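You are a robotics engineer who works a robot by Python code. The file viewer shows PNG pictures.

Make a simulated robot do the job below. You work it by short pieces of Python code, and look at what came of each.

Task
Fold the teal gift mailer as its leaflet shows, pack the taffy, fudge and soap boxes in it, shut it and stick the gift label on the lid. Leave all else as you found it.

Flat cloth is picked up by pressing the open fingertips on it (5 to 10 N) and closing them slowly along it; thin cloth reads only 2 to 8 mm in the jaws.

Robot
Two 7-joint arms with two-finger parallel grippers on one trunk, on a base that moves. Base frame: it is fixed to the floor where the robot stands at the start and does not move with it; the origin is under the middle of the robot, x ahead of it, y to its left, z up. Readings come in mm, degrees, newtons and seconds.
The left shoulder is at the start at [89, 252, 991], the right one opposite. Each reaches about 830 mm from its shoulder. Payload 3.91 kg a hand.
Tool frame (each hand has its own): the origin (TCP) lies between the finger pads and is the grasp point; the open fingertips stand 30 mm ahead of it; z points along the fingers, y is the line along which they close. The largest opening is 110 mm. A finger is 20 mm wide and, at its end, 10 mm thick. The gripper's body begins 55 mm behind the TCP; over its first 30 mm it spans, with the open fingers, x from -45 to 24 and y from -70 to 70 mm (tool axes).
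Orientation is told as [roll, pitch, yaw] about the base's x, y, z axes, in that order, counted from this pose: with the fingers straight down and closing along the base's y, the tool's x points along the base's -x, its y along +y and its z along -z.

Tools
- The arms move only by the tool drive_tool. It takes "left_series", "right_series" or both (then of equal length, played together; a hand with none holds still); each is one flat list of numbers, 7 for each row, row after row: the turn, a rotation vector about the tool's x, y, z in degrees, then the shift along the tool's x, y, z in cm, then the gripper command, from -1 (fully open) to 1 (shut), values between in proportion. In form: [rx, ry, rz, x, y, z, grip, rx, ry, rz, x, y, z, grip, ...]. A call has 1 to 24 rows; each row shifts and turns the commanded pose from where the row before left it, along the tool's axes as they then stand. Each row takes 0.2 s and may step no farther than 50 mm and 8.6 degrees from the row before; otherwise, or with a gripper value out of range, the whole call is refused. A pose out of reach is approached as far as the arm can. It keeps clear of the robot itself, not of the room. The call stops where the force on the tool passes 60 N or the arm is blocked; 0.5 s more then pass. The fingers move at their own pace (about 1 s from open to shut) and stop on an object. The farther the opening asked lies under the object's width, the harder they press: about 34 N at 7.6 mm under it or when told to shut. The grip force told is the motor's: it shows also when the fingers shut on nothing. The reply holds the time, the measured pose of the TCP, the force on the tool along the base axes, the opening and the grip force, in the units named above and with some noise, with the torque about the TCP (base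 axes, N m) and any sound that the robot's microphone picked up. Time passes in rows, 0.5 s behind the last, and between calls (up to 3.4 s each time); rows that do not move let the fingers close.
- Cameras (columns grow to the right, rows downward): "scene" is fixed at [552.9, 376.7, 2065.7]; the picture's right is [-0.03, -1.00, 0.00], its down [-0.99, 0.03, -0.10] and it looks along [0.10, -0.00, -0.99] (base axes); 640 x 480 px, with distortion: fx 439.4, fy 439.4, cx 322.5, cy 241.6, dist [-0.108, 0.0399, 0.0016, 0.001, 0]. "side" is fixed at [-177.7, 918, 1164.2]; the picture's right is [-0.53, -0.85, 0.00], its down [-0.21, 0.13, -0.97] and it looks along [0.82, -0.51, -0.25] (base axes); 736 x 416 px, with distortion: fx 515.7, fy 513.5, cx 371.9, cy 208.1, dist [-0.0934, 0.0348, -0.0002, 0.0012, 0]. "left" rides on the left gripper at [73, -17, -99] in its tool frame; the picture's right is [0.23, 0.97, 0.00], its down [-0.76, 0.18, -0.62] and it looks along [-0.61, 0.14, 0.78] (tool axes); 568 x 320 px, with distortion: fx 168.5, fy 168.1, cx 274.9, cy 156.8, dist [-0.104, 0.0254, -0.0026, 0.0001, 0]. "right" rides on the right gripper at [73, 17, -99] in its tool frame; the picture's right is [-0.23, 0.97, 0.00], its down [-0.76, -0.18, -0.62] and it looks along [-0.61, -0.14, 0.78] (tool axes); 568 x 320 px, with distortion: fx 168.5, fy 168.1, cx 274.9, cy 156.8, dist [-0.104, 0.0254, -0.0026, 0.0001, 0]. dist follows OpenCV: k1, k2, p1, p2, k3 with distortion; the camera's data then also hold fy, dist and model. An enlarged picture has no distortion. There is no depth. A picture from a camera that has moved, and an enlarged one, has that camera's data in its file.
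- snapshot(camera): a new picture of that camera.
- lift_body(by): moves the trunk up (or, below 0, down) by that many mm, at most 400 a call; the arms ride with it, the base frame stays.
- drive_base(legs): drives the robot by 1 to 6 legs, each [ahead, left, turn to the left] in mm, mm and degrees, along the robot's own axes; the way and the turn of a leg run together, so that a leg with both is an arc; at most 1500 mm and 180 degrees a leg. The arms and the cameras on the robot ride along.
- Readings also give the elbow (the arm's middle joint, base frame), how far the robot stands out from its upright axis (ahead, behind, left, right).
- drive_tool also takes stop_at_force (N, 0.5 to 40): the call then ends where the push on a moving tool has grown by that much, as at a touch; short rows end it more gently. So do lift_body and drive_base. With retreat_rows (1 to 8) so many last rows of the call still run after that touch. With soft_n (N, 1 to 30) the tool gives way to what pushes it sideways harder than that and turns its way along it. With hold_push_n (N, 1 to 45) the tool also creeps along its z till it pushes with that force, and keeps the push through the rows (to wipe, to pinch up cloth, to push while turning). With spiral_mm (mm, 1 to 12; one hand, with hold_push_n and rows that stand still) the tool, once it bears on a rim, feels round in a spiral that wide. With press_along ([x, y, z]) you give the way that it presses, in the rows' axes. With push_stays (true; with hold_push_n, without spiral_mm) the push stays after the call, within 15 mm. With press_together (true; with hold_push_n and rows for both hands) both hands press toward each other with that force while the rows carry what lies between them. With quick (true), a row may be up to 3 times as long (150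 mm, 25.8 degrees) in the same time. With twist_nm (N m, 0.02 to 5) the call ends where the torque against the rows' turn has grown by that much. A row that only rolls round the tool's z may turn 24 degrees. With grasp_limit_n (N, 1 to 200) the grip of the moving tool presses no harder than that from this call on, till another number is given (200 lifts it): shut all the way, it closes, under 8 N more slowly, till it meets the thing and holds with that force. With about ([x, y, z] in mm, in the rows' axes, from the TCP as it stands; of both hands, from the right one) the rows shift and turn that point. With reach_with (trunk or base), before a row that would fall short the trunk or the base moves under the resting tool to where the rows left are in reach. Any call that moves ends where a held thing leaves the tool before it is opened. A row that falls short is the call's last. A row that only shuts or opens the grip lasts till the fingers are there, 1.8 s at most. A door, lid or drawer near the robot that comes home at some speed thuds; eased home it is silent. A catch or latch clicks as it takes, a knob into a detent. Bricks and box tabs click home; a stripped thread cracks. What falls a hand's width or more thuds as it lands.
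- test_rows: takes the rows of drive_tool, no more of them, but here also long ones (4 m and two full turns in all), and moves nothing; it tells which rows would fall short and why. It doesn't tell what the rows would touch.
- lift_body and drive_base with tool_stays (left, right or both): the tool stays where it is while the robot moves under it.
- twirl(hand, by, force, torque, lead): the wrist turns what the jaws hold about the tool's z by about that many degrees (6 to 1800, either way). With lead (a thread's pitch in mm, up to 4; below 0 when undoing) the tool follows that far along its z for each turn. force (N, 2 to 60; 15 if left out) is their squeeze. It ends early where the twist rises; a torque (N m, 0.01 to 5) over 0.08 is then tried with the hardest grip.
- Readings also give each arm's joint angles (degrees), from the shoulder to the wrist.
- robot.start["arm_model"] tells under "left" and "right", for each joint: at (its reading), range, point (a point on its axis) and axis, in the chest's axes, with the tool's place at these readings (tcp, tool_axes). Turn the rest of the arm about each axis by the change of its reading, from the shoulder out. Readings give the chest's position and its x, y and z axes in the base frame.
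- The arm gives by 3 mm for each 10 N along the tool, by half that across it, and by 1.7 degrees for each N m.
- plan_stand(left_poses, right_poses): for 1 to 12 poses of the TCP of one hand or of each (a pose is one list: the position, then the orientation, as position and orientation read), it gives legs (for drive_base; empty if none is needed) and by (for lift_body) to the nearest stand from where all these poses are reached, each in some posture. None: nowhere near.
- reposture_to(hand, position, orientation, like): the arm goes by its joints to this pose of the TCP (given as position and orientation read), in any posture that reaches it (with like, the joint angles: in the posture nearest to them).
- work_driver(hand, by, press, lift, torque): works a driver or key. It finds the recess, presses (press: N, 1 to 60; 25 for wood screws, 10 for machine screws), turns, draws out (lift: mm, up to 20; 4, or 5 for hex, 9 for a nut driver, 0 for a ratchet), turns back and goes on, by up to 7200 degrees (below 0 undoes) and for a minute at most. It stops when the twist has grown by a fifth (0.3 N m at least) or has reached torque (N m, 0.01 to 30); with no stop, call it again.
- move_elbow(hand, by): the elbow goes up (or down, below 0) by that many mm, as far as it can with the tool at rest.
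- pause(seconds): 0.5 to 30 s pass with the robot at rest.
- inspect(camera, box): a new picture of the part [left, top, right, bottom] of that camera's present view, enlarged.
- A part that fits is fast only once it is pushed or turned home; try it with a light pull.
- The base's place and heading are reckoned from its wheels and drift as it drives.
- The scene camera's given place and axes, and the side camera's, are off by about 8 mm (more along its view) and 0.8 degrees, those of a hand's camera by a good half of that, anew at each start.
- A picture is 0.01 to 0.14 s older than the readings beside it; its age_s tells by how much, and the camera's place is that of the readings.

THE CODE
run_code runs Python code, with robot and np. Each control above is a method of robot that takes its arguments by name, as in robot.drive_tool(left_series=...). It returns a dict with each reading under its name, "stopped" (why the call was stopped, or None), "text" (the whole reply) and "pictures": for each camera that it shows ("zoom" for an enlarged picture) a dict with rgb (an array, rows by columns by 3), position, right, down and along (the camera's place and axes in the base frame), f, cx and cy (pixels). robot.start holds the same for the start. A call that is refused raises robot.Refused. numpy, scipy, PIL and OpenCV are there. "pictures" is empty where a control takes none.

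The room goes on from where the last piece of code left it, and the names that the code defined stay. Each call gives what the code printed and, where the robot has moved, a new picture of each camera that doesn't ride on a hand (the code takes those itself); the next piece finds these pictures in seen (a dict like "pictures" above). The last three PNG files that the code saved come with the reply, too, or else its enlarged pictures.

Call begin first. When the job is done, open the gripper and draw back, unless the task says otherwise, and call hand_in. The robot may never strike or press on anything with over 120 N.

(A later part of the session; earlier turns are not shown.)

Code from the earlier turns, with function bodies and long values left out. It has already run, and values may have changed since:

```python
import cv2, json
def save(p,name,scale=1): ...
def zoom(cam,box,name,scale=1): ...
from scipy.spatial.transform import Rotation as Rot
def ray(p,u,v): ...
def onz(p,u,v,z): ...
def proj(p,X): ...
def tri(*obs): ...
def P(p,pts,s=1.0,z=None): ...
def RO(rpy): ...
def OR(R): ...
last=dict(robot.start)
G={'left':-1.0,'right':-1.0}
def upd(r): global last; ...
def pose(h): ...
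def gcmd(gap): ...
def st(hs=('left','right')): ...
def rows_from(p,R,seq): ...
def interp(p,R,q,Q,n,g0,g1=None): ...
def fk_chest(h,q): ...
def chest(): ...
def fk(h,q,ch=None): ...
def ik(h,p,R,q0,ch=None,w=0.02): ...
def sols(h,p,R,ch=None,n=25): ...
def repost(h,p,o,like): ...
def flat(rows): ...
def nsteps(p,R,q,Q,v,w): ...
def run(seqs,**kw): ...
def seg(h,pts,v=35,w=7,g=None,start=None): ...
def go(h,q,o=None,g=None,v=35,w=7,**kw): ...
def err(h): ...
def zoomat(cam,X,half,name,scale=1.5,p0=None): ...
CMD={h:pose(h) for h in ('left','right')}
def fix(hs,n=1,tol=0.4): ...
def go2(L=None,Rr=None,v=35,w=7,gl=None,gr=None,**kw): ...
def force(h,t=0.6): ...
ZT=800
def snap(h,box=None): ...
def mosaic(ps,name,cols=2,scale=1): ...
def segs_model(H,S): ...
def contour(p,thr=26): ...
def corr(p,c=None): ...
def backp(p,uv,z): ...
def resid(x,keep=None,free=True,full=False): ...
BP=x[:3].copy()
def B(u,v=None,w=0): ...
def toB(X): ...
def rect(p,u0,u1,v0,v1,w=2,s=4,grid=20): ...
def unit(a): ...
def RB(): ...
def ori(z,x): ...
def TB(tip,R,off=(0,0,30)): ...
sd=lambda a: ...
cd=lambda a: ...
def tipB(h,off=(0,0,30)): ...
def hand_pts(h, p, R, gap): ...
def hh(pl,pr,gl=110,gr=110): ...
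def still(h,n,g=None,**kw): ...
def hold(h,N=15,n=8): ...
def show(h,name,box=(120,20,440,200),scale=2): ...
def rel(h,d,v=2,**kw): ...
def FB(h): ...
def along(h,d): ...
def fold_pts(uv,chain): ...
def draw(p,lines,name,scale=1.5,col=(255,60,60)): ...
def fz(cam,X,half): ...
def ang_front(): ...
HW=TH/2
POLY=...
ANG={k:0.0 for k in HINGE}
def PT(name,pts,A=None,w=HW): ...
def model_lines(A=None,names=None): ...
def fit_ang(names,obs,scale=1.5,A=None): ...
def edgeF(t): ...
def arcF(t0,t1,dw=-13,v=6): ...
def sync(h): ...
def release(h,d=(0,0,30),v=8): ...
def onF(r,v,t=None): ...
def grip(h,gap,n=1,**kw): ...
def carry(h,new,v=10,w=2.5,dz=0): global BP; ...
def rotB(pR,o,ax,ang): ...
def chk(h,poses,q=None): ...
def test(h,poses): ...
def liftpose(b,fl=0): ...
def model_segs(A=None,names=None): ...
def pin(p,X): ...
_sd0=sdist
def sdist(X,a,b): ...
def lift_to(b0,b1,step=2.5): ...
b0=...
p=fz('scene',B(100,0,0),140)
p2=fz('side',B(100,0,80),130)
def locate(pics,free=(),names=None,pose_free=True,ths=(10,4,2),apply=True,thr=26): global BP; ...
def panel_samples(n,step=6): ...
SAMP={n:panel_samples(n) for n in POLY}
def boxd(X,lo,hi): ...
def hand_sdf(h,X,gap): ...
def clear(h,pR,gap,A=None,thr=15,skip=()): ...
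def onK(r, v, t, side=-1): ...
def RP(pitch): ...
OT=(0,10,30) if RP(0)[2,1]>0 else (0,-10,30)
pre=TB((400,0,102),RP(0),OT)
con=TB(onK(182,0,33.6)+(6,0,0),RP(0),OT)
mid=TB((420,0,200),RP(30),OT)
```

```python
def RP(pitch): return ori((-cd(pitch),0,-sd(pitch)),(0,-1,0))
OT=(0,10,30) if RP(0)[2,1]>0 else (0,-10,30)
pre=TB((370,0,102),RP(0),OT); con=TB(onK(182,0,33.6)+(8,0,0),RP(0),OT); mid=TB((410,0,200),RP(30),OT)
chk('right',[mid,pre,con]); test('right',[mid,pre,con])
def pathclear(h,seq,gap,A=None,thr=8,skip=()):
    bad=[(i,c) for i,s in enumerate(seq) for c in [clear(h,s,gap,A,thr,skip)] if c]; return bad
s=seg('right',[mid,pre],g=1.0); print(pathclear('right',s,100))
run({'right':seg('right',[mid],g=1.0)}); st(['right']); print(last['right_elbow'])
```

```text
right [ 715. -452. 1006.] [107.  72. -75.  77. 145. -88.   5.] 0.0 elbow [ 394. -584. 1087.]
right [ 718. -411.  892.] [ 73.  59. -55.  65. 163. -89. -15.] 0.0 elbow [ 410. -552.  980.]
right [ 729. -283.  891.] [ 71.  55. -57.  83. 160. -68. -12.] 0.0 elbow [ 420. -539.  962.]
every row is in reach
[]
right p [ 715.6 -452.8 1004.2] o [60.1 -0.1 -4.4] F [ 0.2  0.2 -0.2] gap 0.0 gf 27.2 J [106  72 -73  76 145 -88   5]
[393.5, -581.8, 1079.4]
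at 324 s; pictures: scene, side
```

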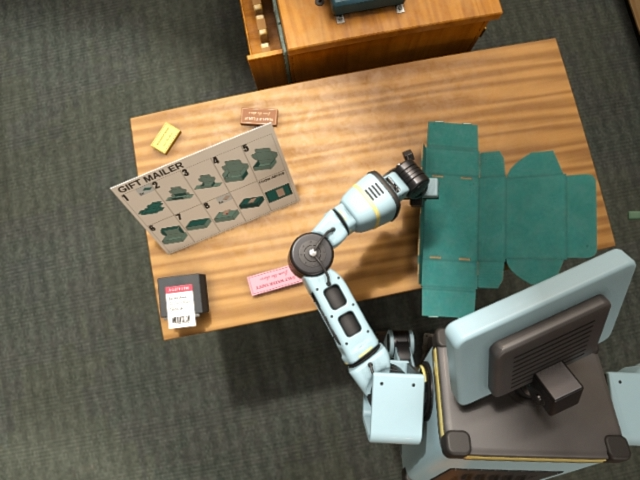

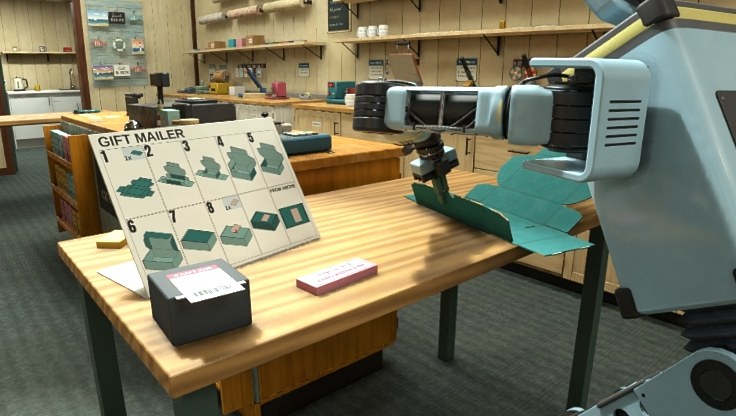

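```python
run({'right':seg('right',[pre],v=20,w=5)}); print(last['right_elbow'],FB('right'))
run({'right':seg('right',[con],v=15)},stop_at_force=4); fix('right'); st(['right']); print(last['right_elbow'],tipB('right',OT))
grip('left',30); go('left',*TB(onF(115,45),CMD['left'][1]),v=15)
RHL=ori((sd(22),0,-cd(22)),(-1,0,0)); hp=TB((-48,0,2.7),RHL,(10,0,30))
print(clear('left',hp,100,{'K':118},30,skip=('fing',)))
up=TB((-48-110*sd(22),0,2.7+110*cd(22)),RHL,(10,0,30))
go('left',*up,g=gcmd(100)); s=seg('left',[TB((-48-10*sd(22),0,12),RHL,(10,0,30))],v=12); print(pathclear('left',s,100,thr=6))
p=fz('scene',B(100,0,0),140); locate([p],free=['K']); print(ANG['K']); _=draw(p,model_lines(),'a.png',1.5)
```

```text
[411.5, -553.6, 982.6] [-0.4  0.1 -0.2]
right p [ 727.4 -282.7  890.7] o [89.9 -0.1 -4.8] F [-0.1 -0.3  0.1] gap 0.0 gf 25.7 J [ 58  47 -32  84 143 -74   0]
[406.3, -508.8, 905.1] [241.6  -1.3 100.6]
['body-F:12', 'drum-lid:11', 'drum-tuck:4']
[]
locate d [-0.94, 0.34, -0.02, 0.17] n [360] med [0.57]
33.803706687772646
at 337 s; pictures: scene, side, a.png
```

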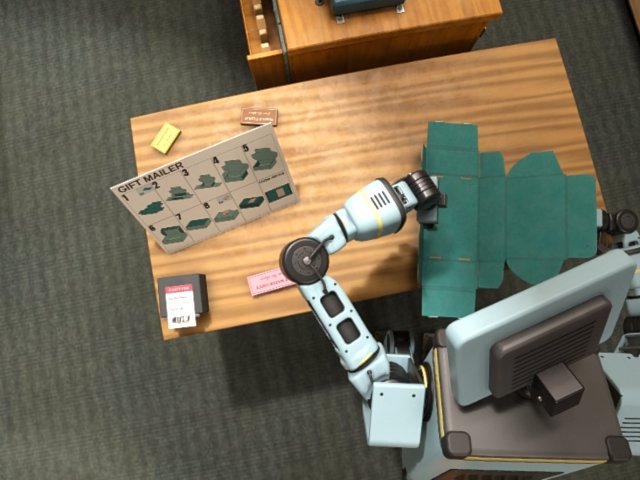

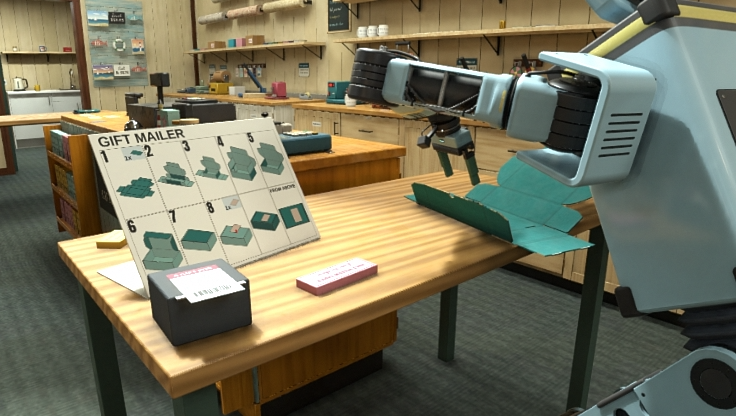

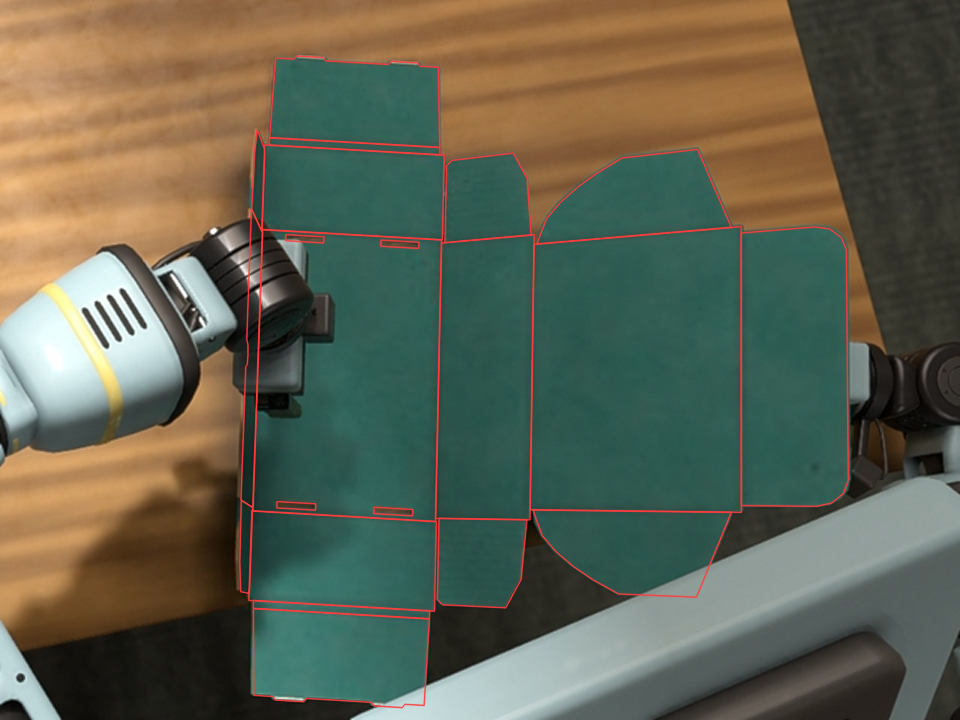

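```python
def hand_sdf(h,X,gap):
    g=gap/2; cy=-17 if h=='left' else 17; Y=X.copy(); Y[:,1]=np.abs(Y[:,1])
    d={'fing':np.minimum(boxd(Y,(-10,g,5),(10,g+10,30)),boxd(Y,(-11,g,-55),(11,g+13,5))),
       'body':np.minimum.reduce([boxd(X,(-25,-58,-104),(25,58,-55)),boxd(X,(-45,-20,-100),(0,20,-66)),boxd(Y,(-13,0,-68),(13,g+15,-48))]),
       'cam':np.minimum(np.linalg.norm(X-[78,cy,-106],axis=1)-21,boxd(X,(25,cy-8,-122),(70,cy+8,-105)))}
    rr=np.hypot(X[:,0],X[:,1]); a=np.stack([rr-38,np.maximum(-190-X[:,2],X[:,2]+104)],1)
    d['drum']=np.minimum(np.linalg.norm(np.maximum(a,0),axis=1)+np.minimum(a.max(1),0),np.linalg.norm(X-[0,0,-190],axis=1)-56); return d
run({'left':s}); fix('left'); hold('left',28,14); print(tipB('left',(10,0,30)),FB('left'))
def arcK(t0,t1,r0,r1,p0,p1,n=None,**kw):
    n=n or int(abs(t1-t0)/2.5)+1
    seq=[TB(onK(r,0,t),RP(pp),OT)+(G['right'],) for t,r,pp in zip(np.linspace(t0,t1,n+1),np.linspace(r0,r1,n+1),np.linspace(p0,p1,n+1))][1:]
    return run({'right':seq},**kw)
go('right',*TB(onK(182,0,33.8),RP(0),OT),v=3)
for t0,t1 in((33.8,50),(50,70),(70,88)):
    r=arcK(t0,t1,182,182,(t0-33.8)*.4,(t1-33.8)*.4); print(t1,FB('right'),FB('left'),np.round(last['right_joint angles']),last['right_elbow'])
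ANG['K']=80; ANG['lid']=12
p2=fz('side',B(80,0,130),130); p=fz('scene',B(100,0,100),140); locate([p,p2],free=['K','lid','F']); print(ANG['K'],ANG['lid'],ANG['F']); _=draw(p2,model_lines(),'a.png',1.5)
```

```text
[-50.    1.1   1.7] [-4.9 -1.9 29.3]
50 [ 1.  -0.1 -0.6] [-4.6 -1.9 28.1] [ 63.  48. -35.  93. 136. -66.  11.] [419.2, -516.1, 924.2]
70 [0.3 0.1 0.3] [-3.9 -2.4 27.2] [ 74.  48. -43. 101. 126. -59.  27.] [455.2, -515.6, 952.5]
88 [ 1.5 -0.5 -0.3] [-5.2 -0.2 27.1] [ 84.  43. -50. 104. 115. -57.  41.] [493.3, -490.1, 969.7]
locate d [-1.22, -0.61, -0.1, 9.69, -14.68, -3.98] n [178, 273] med [0.67, 0.6]
89.68523726370763 -2.682479876821832 66.02162291173074
at 350 s; pictures: scene, side, a.png
```

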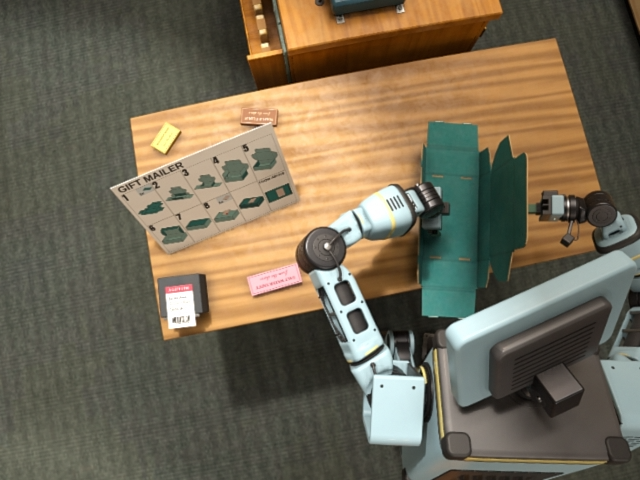

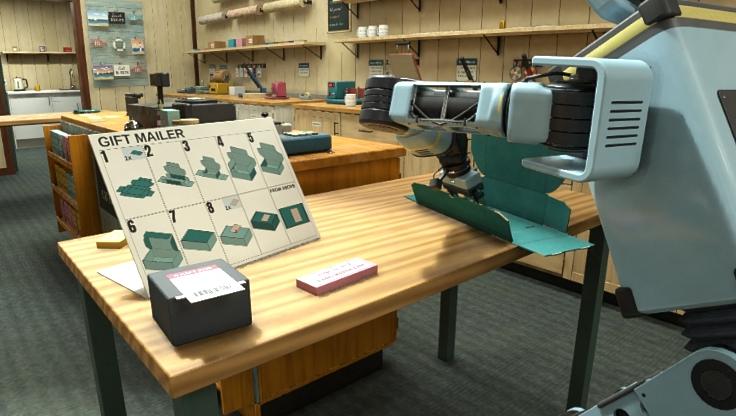

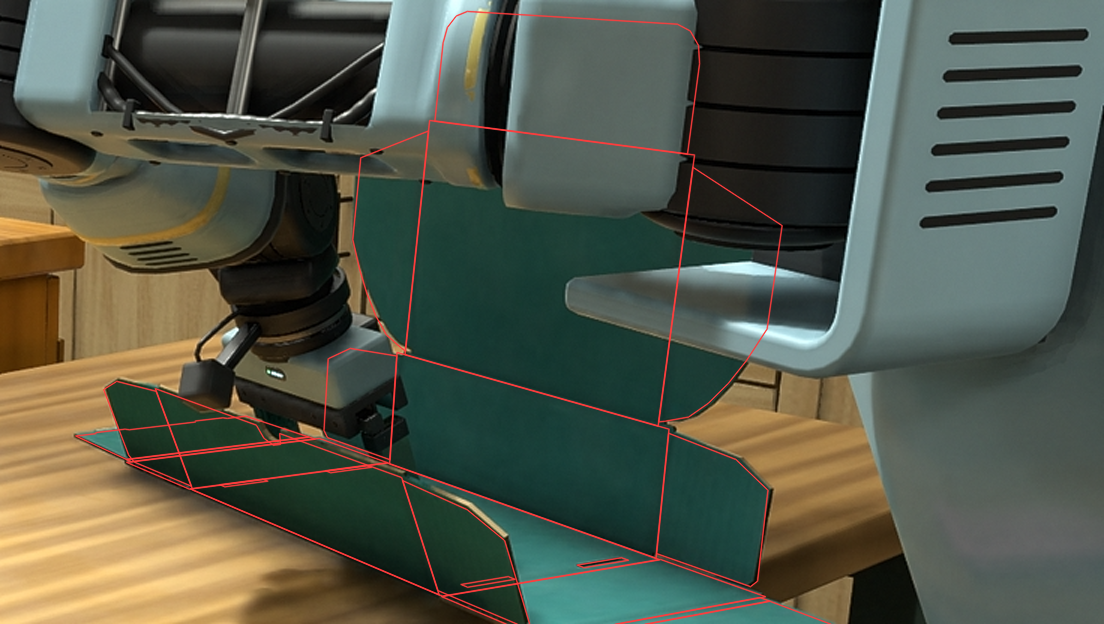

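```python
ANG['lid']=0
print(clear('left',pose('left'),100,{'K':114},40,skip=('fing',)))
arcK(88,111,182,182,21.7,35); print(FB('right'),FB('left'))
force('right',20); ANG['K']=111
p2=fz('side',B(60,0,130),130); p=fz('scene',B(100,0,100),140); locate([p,p2],free=['K','lid']); print(ANG['K'],ANG['lid']); _=draw(p2,model_lines(),'a.png',1.5)
arcK(111,78,182,182,35,20); ANG['K']=90; ANG['lid']=0
p2=fz('side',B(60,0,130),130); p=fz('scene',B(100,0,100),140); locate([p,p2],free=['K','lid']); print(ANG['K'],ANG['lid']); _=draw(p2,model_lines(),'b.png',1.5); _=draw(p,model_lines(),'c.png',1.5)
```

```text
['body-F:14', 'cam-F:37']
[ 0.8 -0.  -0.5] [-3.3 -1.4 26.9]
locate d [-0.12, 0.46, -0.13, -0.28, 1.2] n [247, 200] med [0.45, 0.75]
110.71693064927018 1.1987243883904035
locate d [0.21, 0.22, 0.24, -3.93, 7.9] n [210, 243] med [0.67, 0.77]
86.06510115335124 7.903850116615831
at 376 s; pictures: scene, side, a.png, b.png, c.png
```

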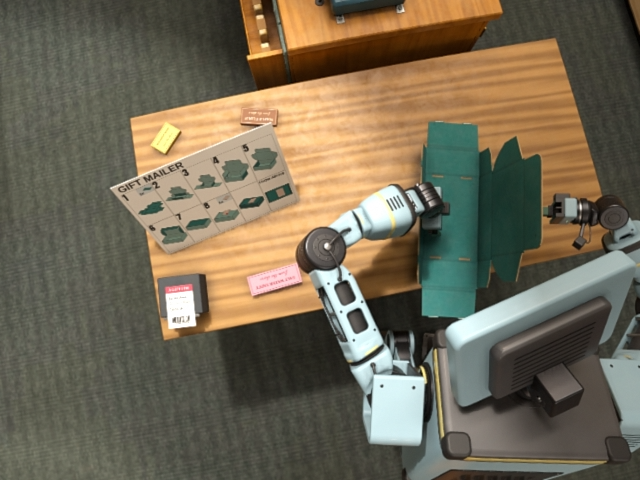

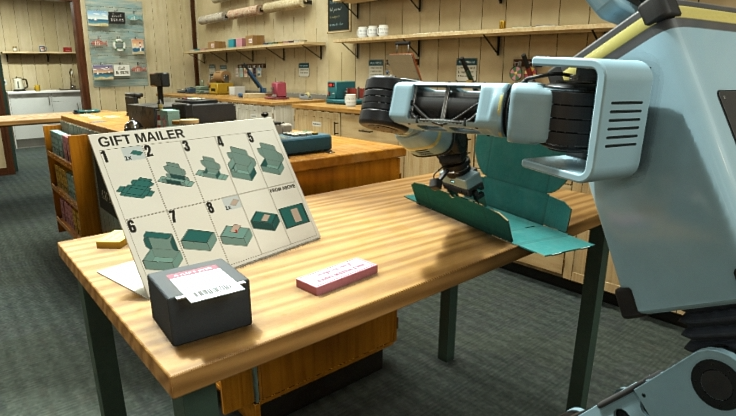

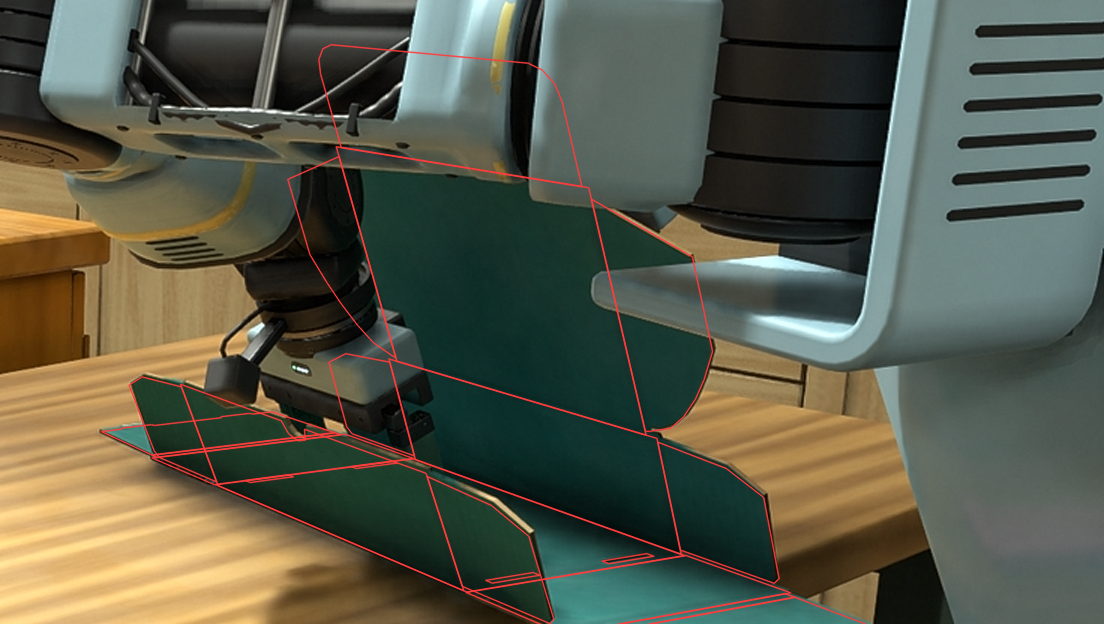

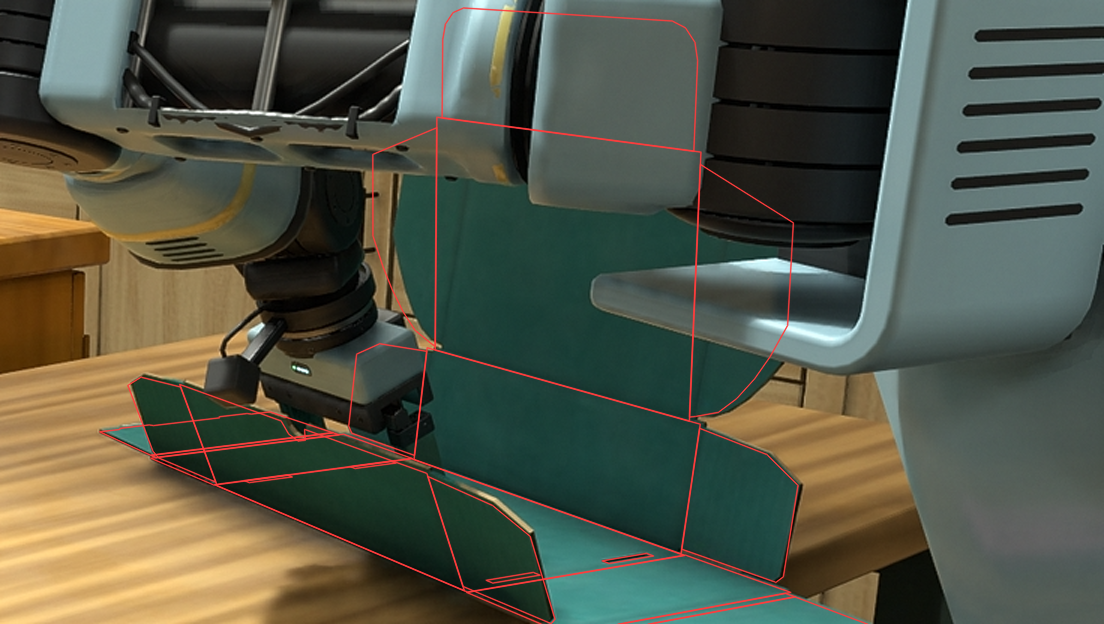

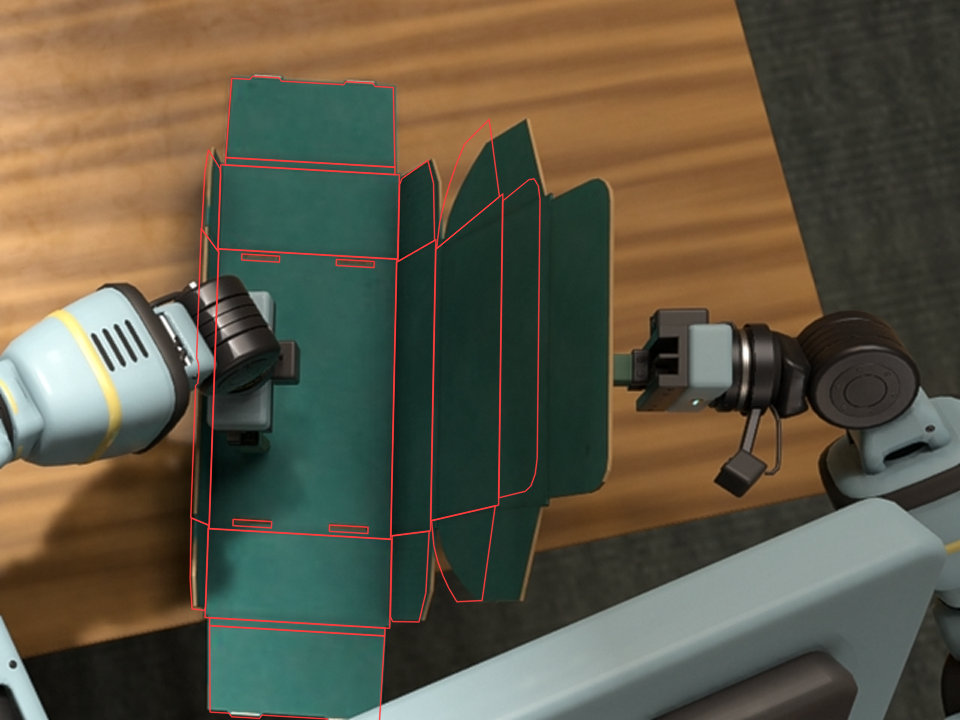

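```python
def fitK(g):
    ANG['K']=g; ANG['lid']=0
    p2=fz('side',B(60,0,130),130); p=fz('scene',B(100,0,100),140); locate([p,p2],free=['K'],ths=(10,6,3,2)); print('K',ANG['K']); return p,p2
p,p2=fitK(82)
k0=ANG['K']; tgt=min(119,111+(89-k0)*0.9); print(tgt)
arcK(78,tgt,182,182,20,37); force('right',20); arcK(tgt,78,182,182,37,20)
p,p2=fitK(88); _=draw(p,model_lines(),'a.png',1.5)
```

```text
locate d [0.12, 0.21, -0.23, 0.84] n [199, 260] med [0.76, 0.95]
K 82.84294309177872
116.54135121739915
locate d [-0.01, -1.28, -0.01, 2.63] n [146, 265] med [0.63, 0.55]
K 90.62607214097457
at 403 s; pictures: scene, side, a.png
```

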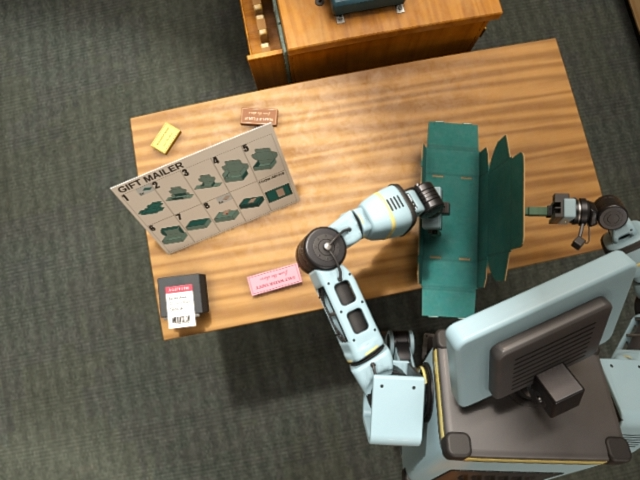

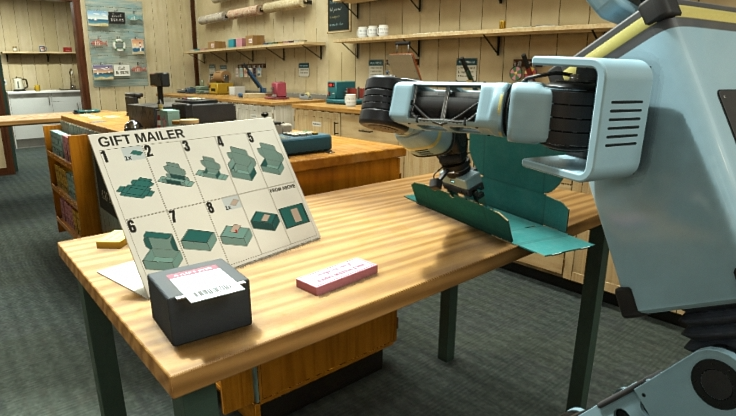

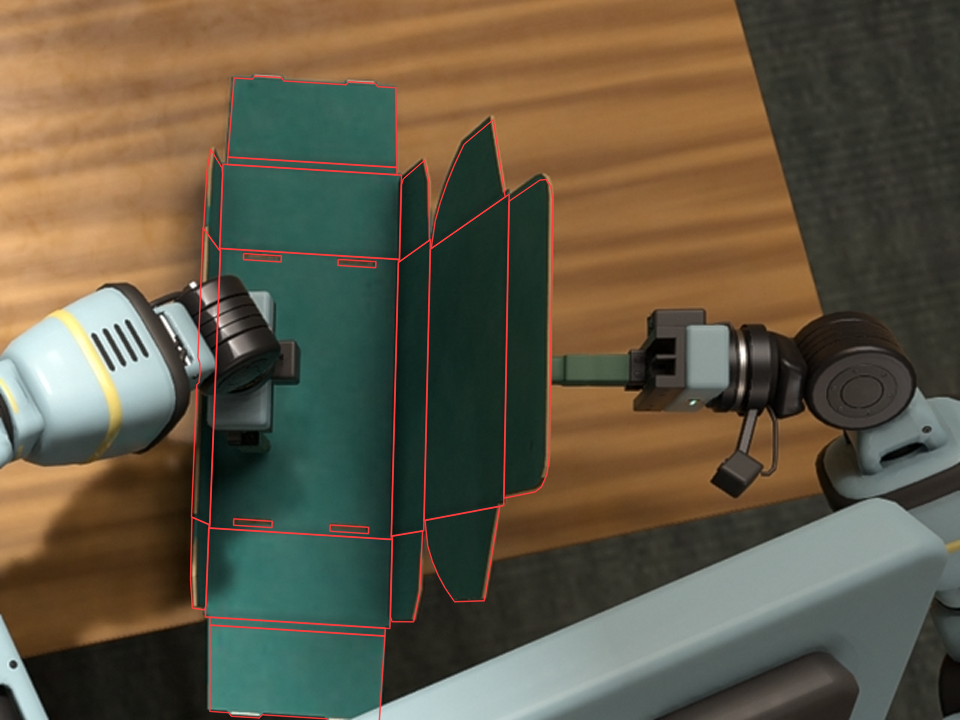

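```python
rel('right',(170,0,30),v=25); go('right',[680,-460,1010],[25,0,-4.5]); st(['right'])
release('left',(-45*sd(22),0,45*cd(22))); rel('left',(-80*sd(22),0,80*cd(22)),v=20)
ANG['F']=67
RG=ori((cd(67),0,-sd(67)),(0,1,0))
go('left',*TB(onF(120,45),RG),g=gcmd(30)); go('left',*TB(onF(45,45),RG),v=12); fix('left',2)
p=snap('left',[120,20,440,200]); _=draw(p,model_lines(),'a.png',2); st(['left'])
```

```text
right p [ 679.8 -459.6 1008.2] o [24.9 -0.2 -4.4] F [-0.5 -0.1  0.5] gap 0.0 gf 27.1 J [  92   70  -42   95  106 -103   26]
left p [803.   92.6 870.6] o [ 23.1   0.  174.9] F [-0.2 -0.3  0.1] gap 30.5 gf 0.0 J [ 116   40  -96   92  103  -64 -133]
at 415 s; pictures: scene, side, a.png
```

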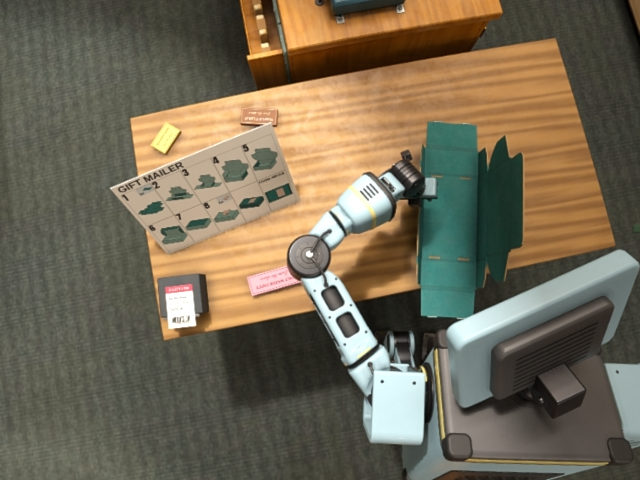

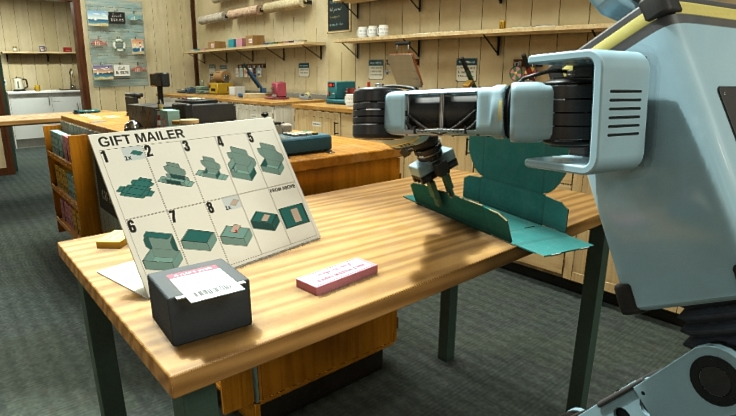

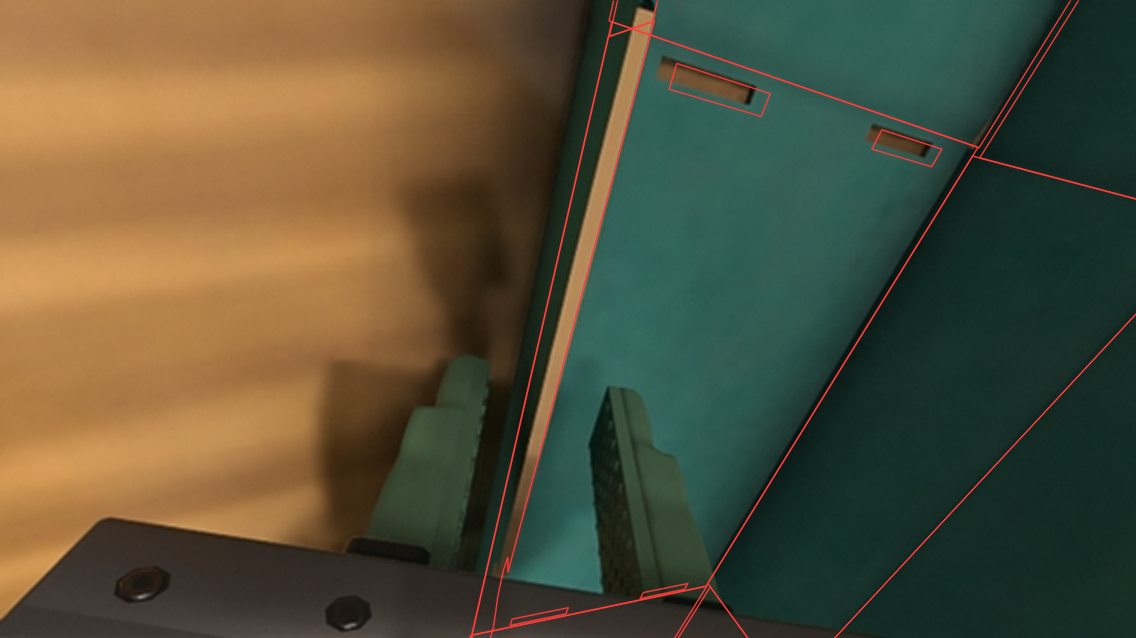

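```python
grip('left',0); st(['left'])
carry('left',[745,-25,-4.5]); st(['left'])
grip('left',30); go('left',*TB(onF(125,45),CMD['left'][1]),v=15)
go('left',[640,250,1000],[0,0,-60])
def look(free=(),cams=('scene','side'),c=(0,0,60),hs=130,out=True,**kw):
    ps=[fz(cam,B(c),hs) for cam in cams]; locate(ps,free=list(free),**kw)
    print(BP,{k:round(ANG[k],1) for k in free})
    if out:
        for p,n in zip(ps,'ab'): draw(p,model_lines(),n+'.png',1.5)
    return ps
ps=look(['K','F'])
```

```text
left p [802.9  92.5 870.5] o [ 23.2   0.  175.3] F [-0.7  0.2 -0.8] gap 2.9 gf 21.1 J [ 115   40  -96   92  103  -64 -133]
left p [636.6  26.8 870.2] o [ 23.2   0.1 -94.5] F [0.  0.1 1.1] gap 2.9 gf 20.6 J [115  25 -99 132  58 -92  19]
locate d [-2.94, -1.13, -0.02, -1.91, 2.38] n [249, 256] med [0.56, 0.61]
[742.1 -26.1  -4.5] {'K': np.float64(88.7), 'F': np.float64(69.4)}
at 429 s; pictures: scene, side, a.png, b.png
```

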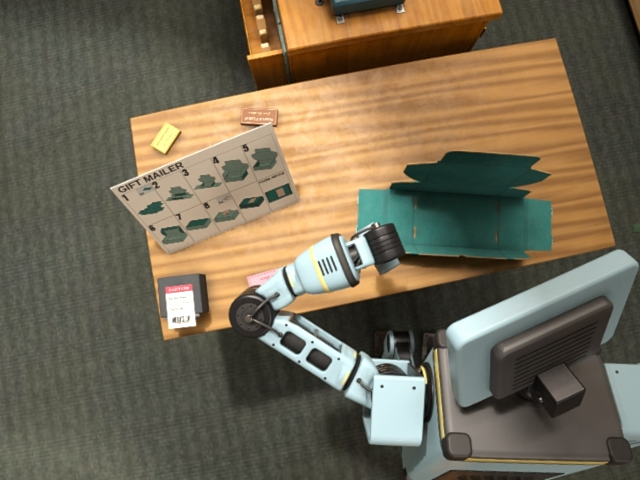

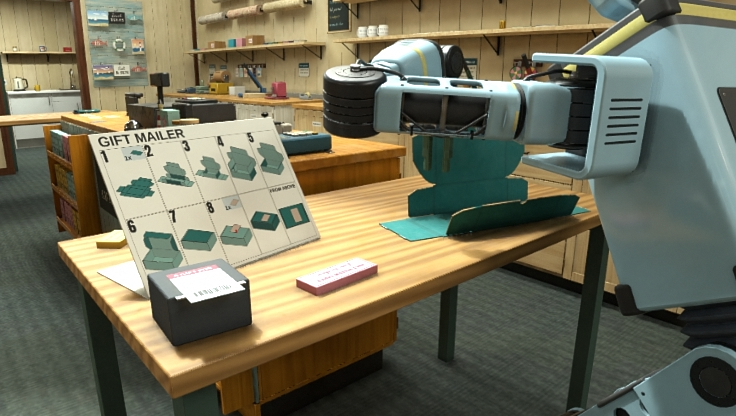

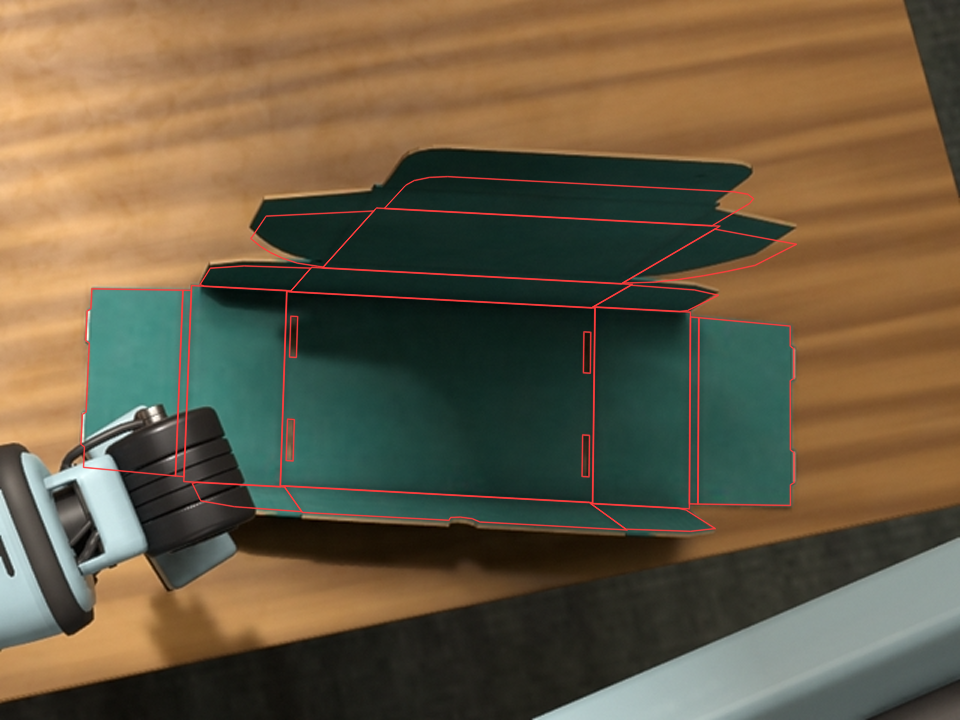

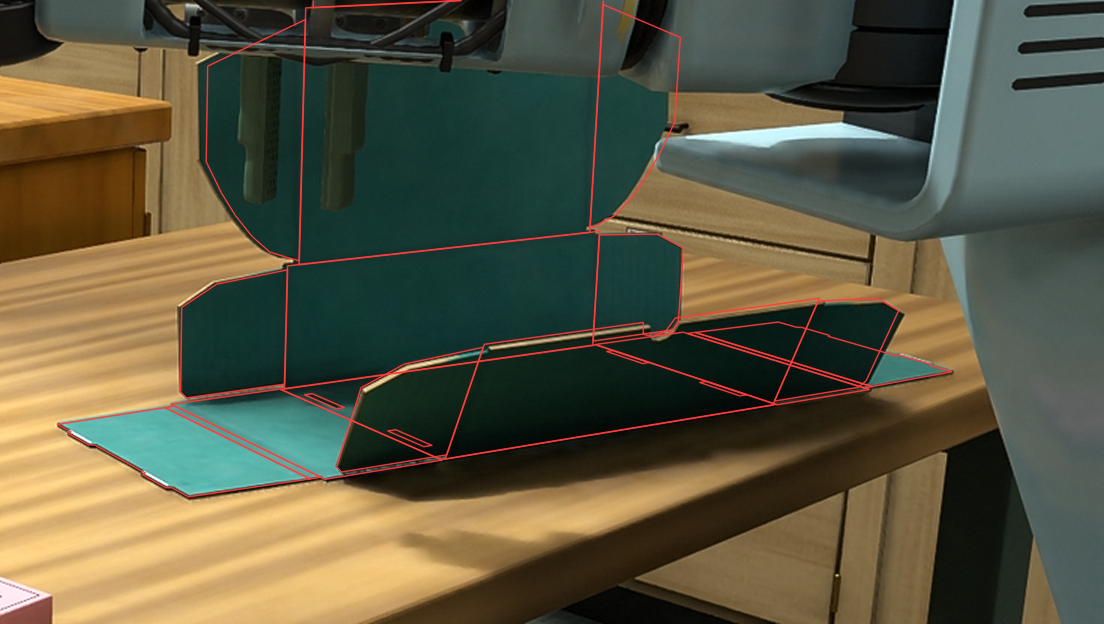

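```python
def contour(p,thr=None):
    im=cv2.GaussianBlur(np.asarray(p['rgb']).astype(np.float32),(0,0),0.8)
    s=(np.minimum(im[...,1],im[...,2]*1.15)-im[...,0])/(im[...,1]+im[...,0]+12)
    s4=cv2.resize(s,None,fx=3,fy=3,interpolation=cv2.INTER_LINEAR)
    cs,_=cv2.findContours((s4>0.17).astype(np.uint8),cv2.RETR_LIST,cv2.CHAIN_APPROX_NONE)
    pts=np.vstack([c[:,0] for c in cs if len(c)>80]).astype(float); pts=(pts+.5)/3-.5
    H,W=s.shape; ok=(pts[:,0]>3)&(pts[:,0]<W-4)&(pts[:,1]>3)&(pts[:,1]<H-4)
    return pts[ok][::10]
ANG['K']=87; ANG['lid']=-2
ps=look(['K','F','lid'])
```

```text
locate d [0.07, -0.41, 0.12, 0.96, -0.04, -1.03] n [423, 496] med [0.42, 0.6]
[742.1 -26.5  -4.4] {'K': np.float64(88.0), 'F': np.float64(69.3), 'lid': np.float64(-3.0)}
at 429 s; pictures: a.png, b.png
```

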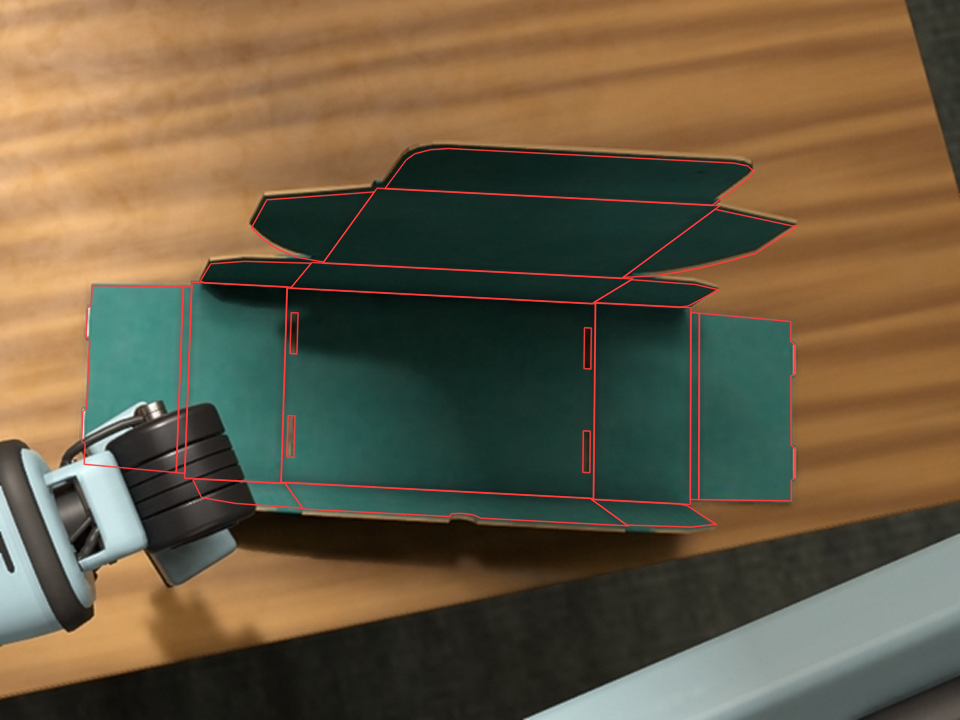

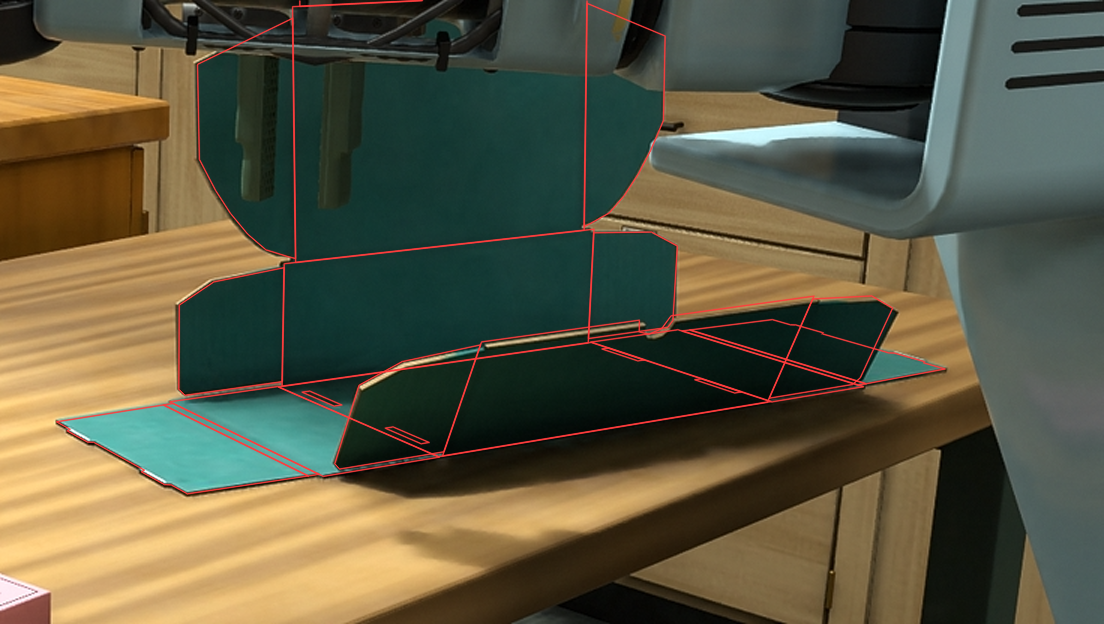

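```python
def RV(yaw=0): return RB()@RO([0,0,yaw])
def holddown(h,u,v,gap=80,N=22,yaw=0,R=None,off=(0,0,30)):
    R=RV(yaw) if R is None else R
    go(h,*TB((u,v,125),R,off),g=gcmd(gap)); s=seg(h,[TB((u,v,11),R,off)],v=20); bad=pathclear(h,s,gap,thr=6)
    assert not bad, bad
    run({h:s}); fix(h); hold(h,N,12); print('hold',tipB(h,off),FB(h))
go('right',*TB((-20,-200,160),RV(0)))
holddown('right',8,-62)
RLv=RV(-90); O20=(0,-20,30)
def pF(t,r=62,v=80): return TB(onF(r,v,t)+HW*np.array([-sd(t),0,-cd(t)]),RLv,O20)
print(hh(pF(116),pose('right'),40,80),clear('left',pF(116),40,{'F':116},20))
go('left',*TB((-125,80,125),RLv,O20),g=gcmd(40)); go('left',*TB((-125,80,60),RLv,O20),v=15); fix('left')
def sweep(h,f,t0,t1,step=3,**kw):
    n=int(np.ceil(abs(t1-t0)/step)); return run({h:seg(h,[f(t) for t in np.linspace(t0,t1,n+1)],v=6)},**kw)
go('left',*pF(90),v=4); sweep('left',pF,90,115); fix('left'); print(FB('left'),FB('right'))
force('left',20); ANG['F']=115; look(['F'],out=False)
sweep('left',pF,115,72); ANG['F']=90; ps=look(['F'])
```

```text
hold [  6.8 -62.    3.2] [-2.6 -3.6 23.4]
4.101228859467938 ['fing-F:1']
[-2.6 -2.1 -0.1] [-1.8 -2.6 22.2]
locate d [0.95, -0.24, -0.16, -2.26] n [325, 407] med [0.42, 0.47]
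[743.1 -26.8  -4.6] {'F': np.float64(112.7)}
locate d [-0.07, -0.06, 0.02, -2.96] n [325, 465] med [0.42, 0.47]
[743.  -26.8  -4.5] {'F': np.float64(87.0)}
at 471 s; pictures: scene, side, a.png, b.png
```

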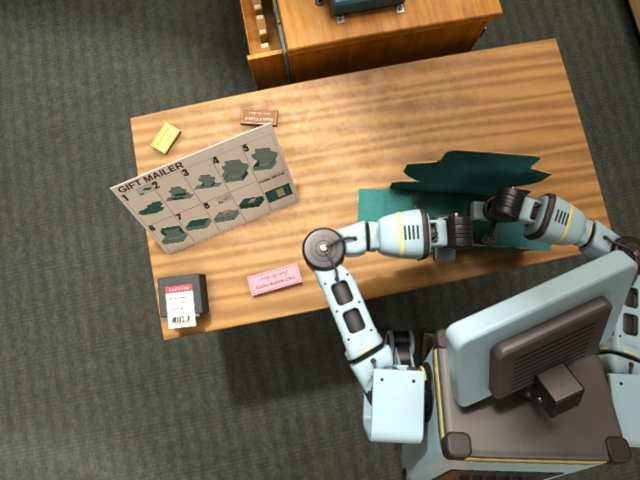

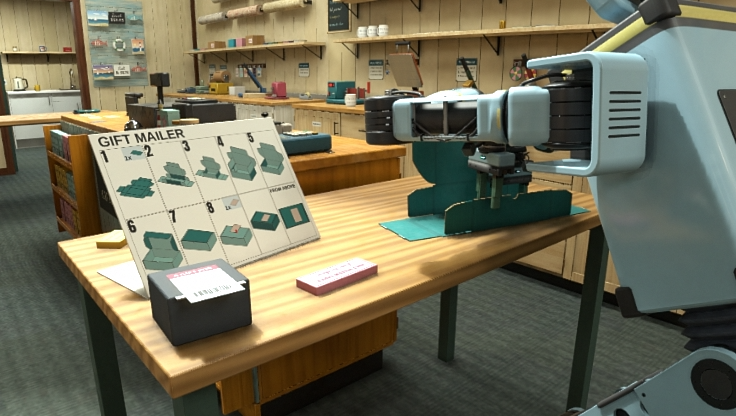

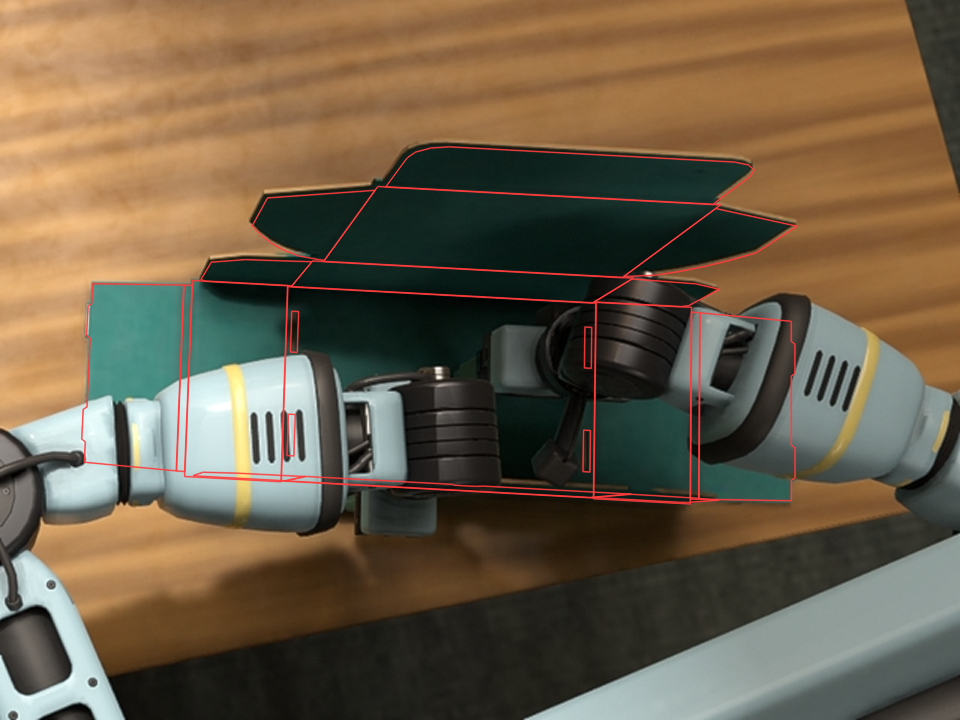

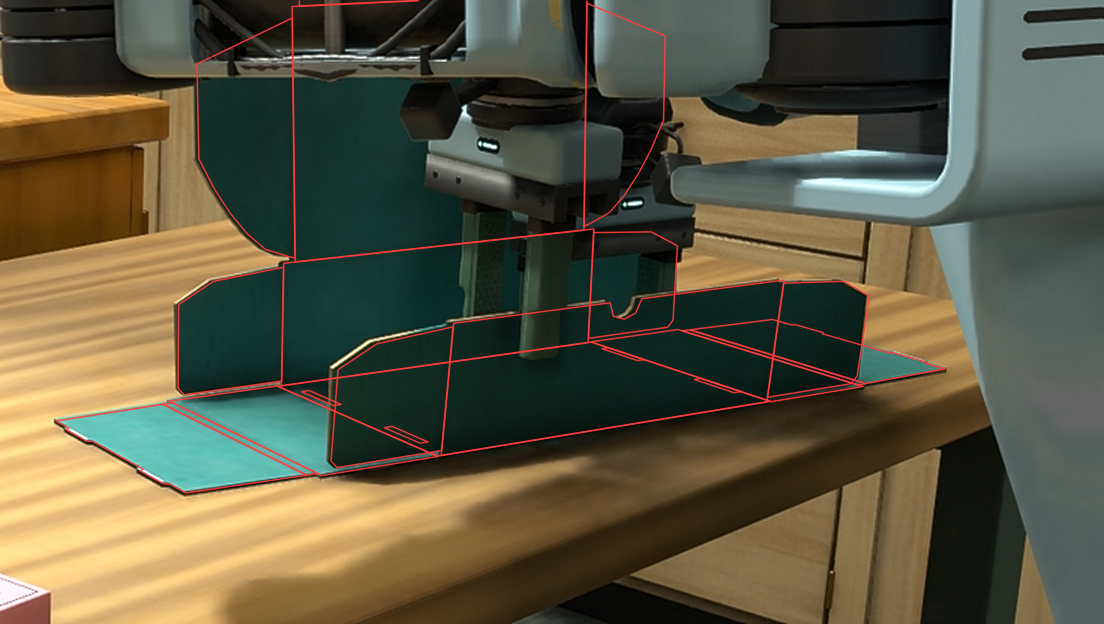

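```python
ANG['F']=88
def earpose(n,e,r=55,w=24,tilt=48,back=0):
    s=1 if n[2]=='L' else -1; f=1 if n[1]=='F' else -1   # f=+1: ear swings toward +u
    R=ori((0,-s*sd(tilt),-cd(tilt)),(-1,0,0)); yo=10 if R[2,1]>0 else -10
    base=PT(n,[(-f*(81.5+w-HW),s*(125.6+r),-back)],{n:e})[0]
    return TB(base,R,(-10*f,yo,30))
for n in('eFL','eKL'):
    print(n,[(e,clear('left',earpose(n,e),0,{n:e},10,skip=(('fing',n),))) for e in (0,20,40,60,90,112)], clear('left',earpose(n,0,back=10),0,thr=10))
chk('left',[earpose('eFL',0),earpose('eFL',112),earpose('eKL',0),earpose('eKL',112)])
rel('left',(-10,0,70),v=20)
a=earpose('eFL',0,back=14); up=(a[0]+RB()@[0,40,110],a[1])
s=seg('left',[up,a],v=25,g=1.0); print(pathclear('left',s,20))
```

```text
eFL [(0, ['fing-sL:7']), (20, ['fing-sL:7']), (40, ['fing-sL:8']), (60, ['fing-sL:8']), (90, ['fing-sL:8']), (112, ['fing-base:8'])] ['fing-eFL:8']
eKL [(0, ['fing-sL:7']), (20, ['fing-sL:7']), (40, ['fing-sL:8']), (60, ['fing-sL:9']), (90, ['fing-sL:8']), (112, ['fing-base:8'])] ['fing-eKL:8']
left [666. 190. 837.] [ 96.  73. -89. 116. 120. -46.  20.] 0.0 elbow [ 467.  536. 1057.]
left [713. 111. 838.] [100.  58. -90. 109. 115. -44.  31.] 0.0 elbow [ 538.  487. 1039.]
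left [853. 175. 837.] [100.  46. -82.  70. 128. -65.   8.] 0.0 elbow [ 586.  433. 1025.]
left [794. 105. 838.] [100.  48. -86.  89. 121. -52.  23.] 0.0 elbow [ 578.  444. 1027.]
[]
at 473 s; pictures: scene, side
```

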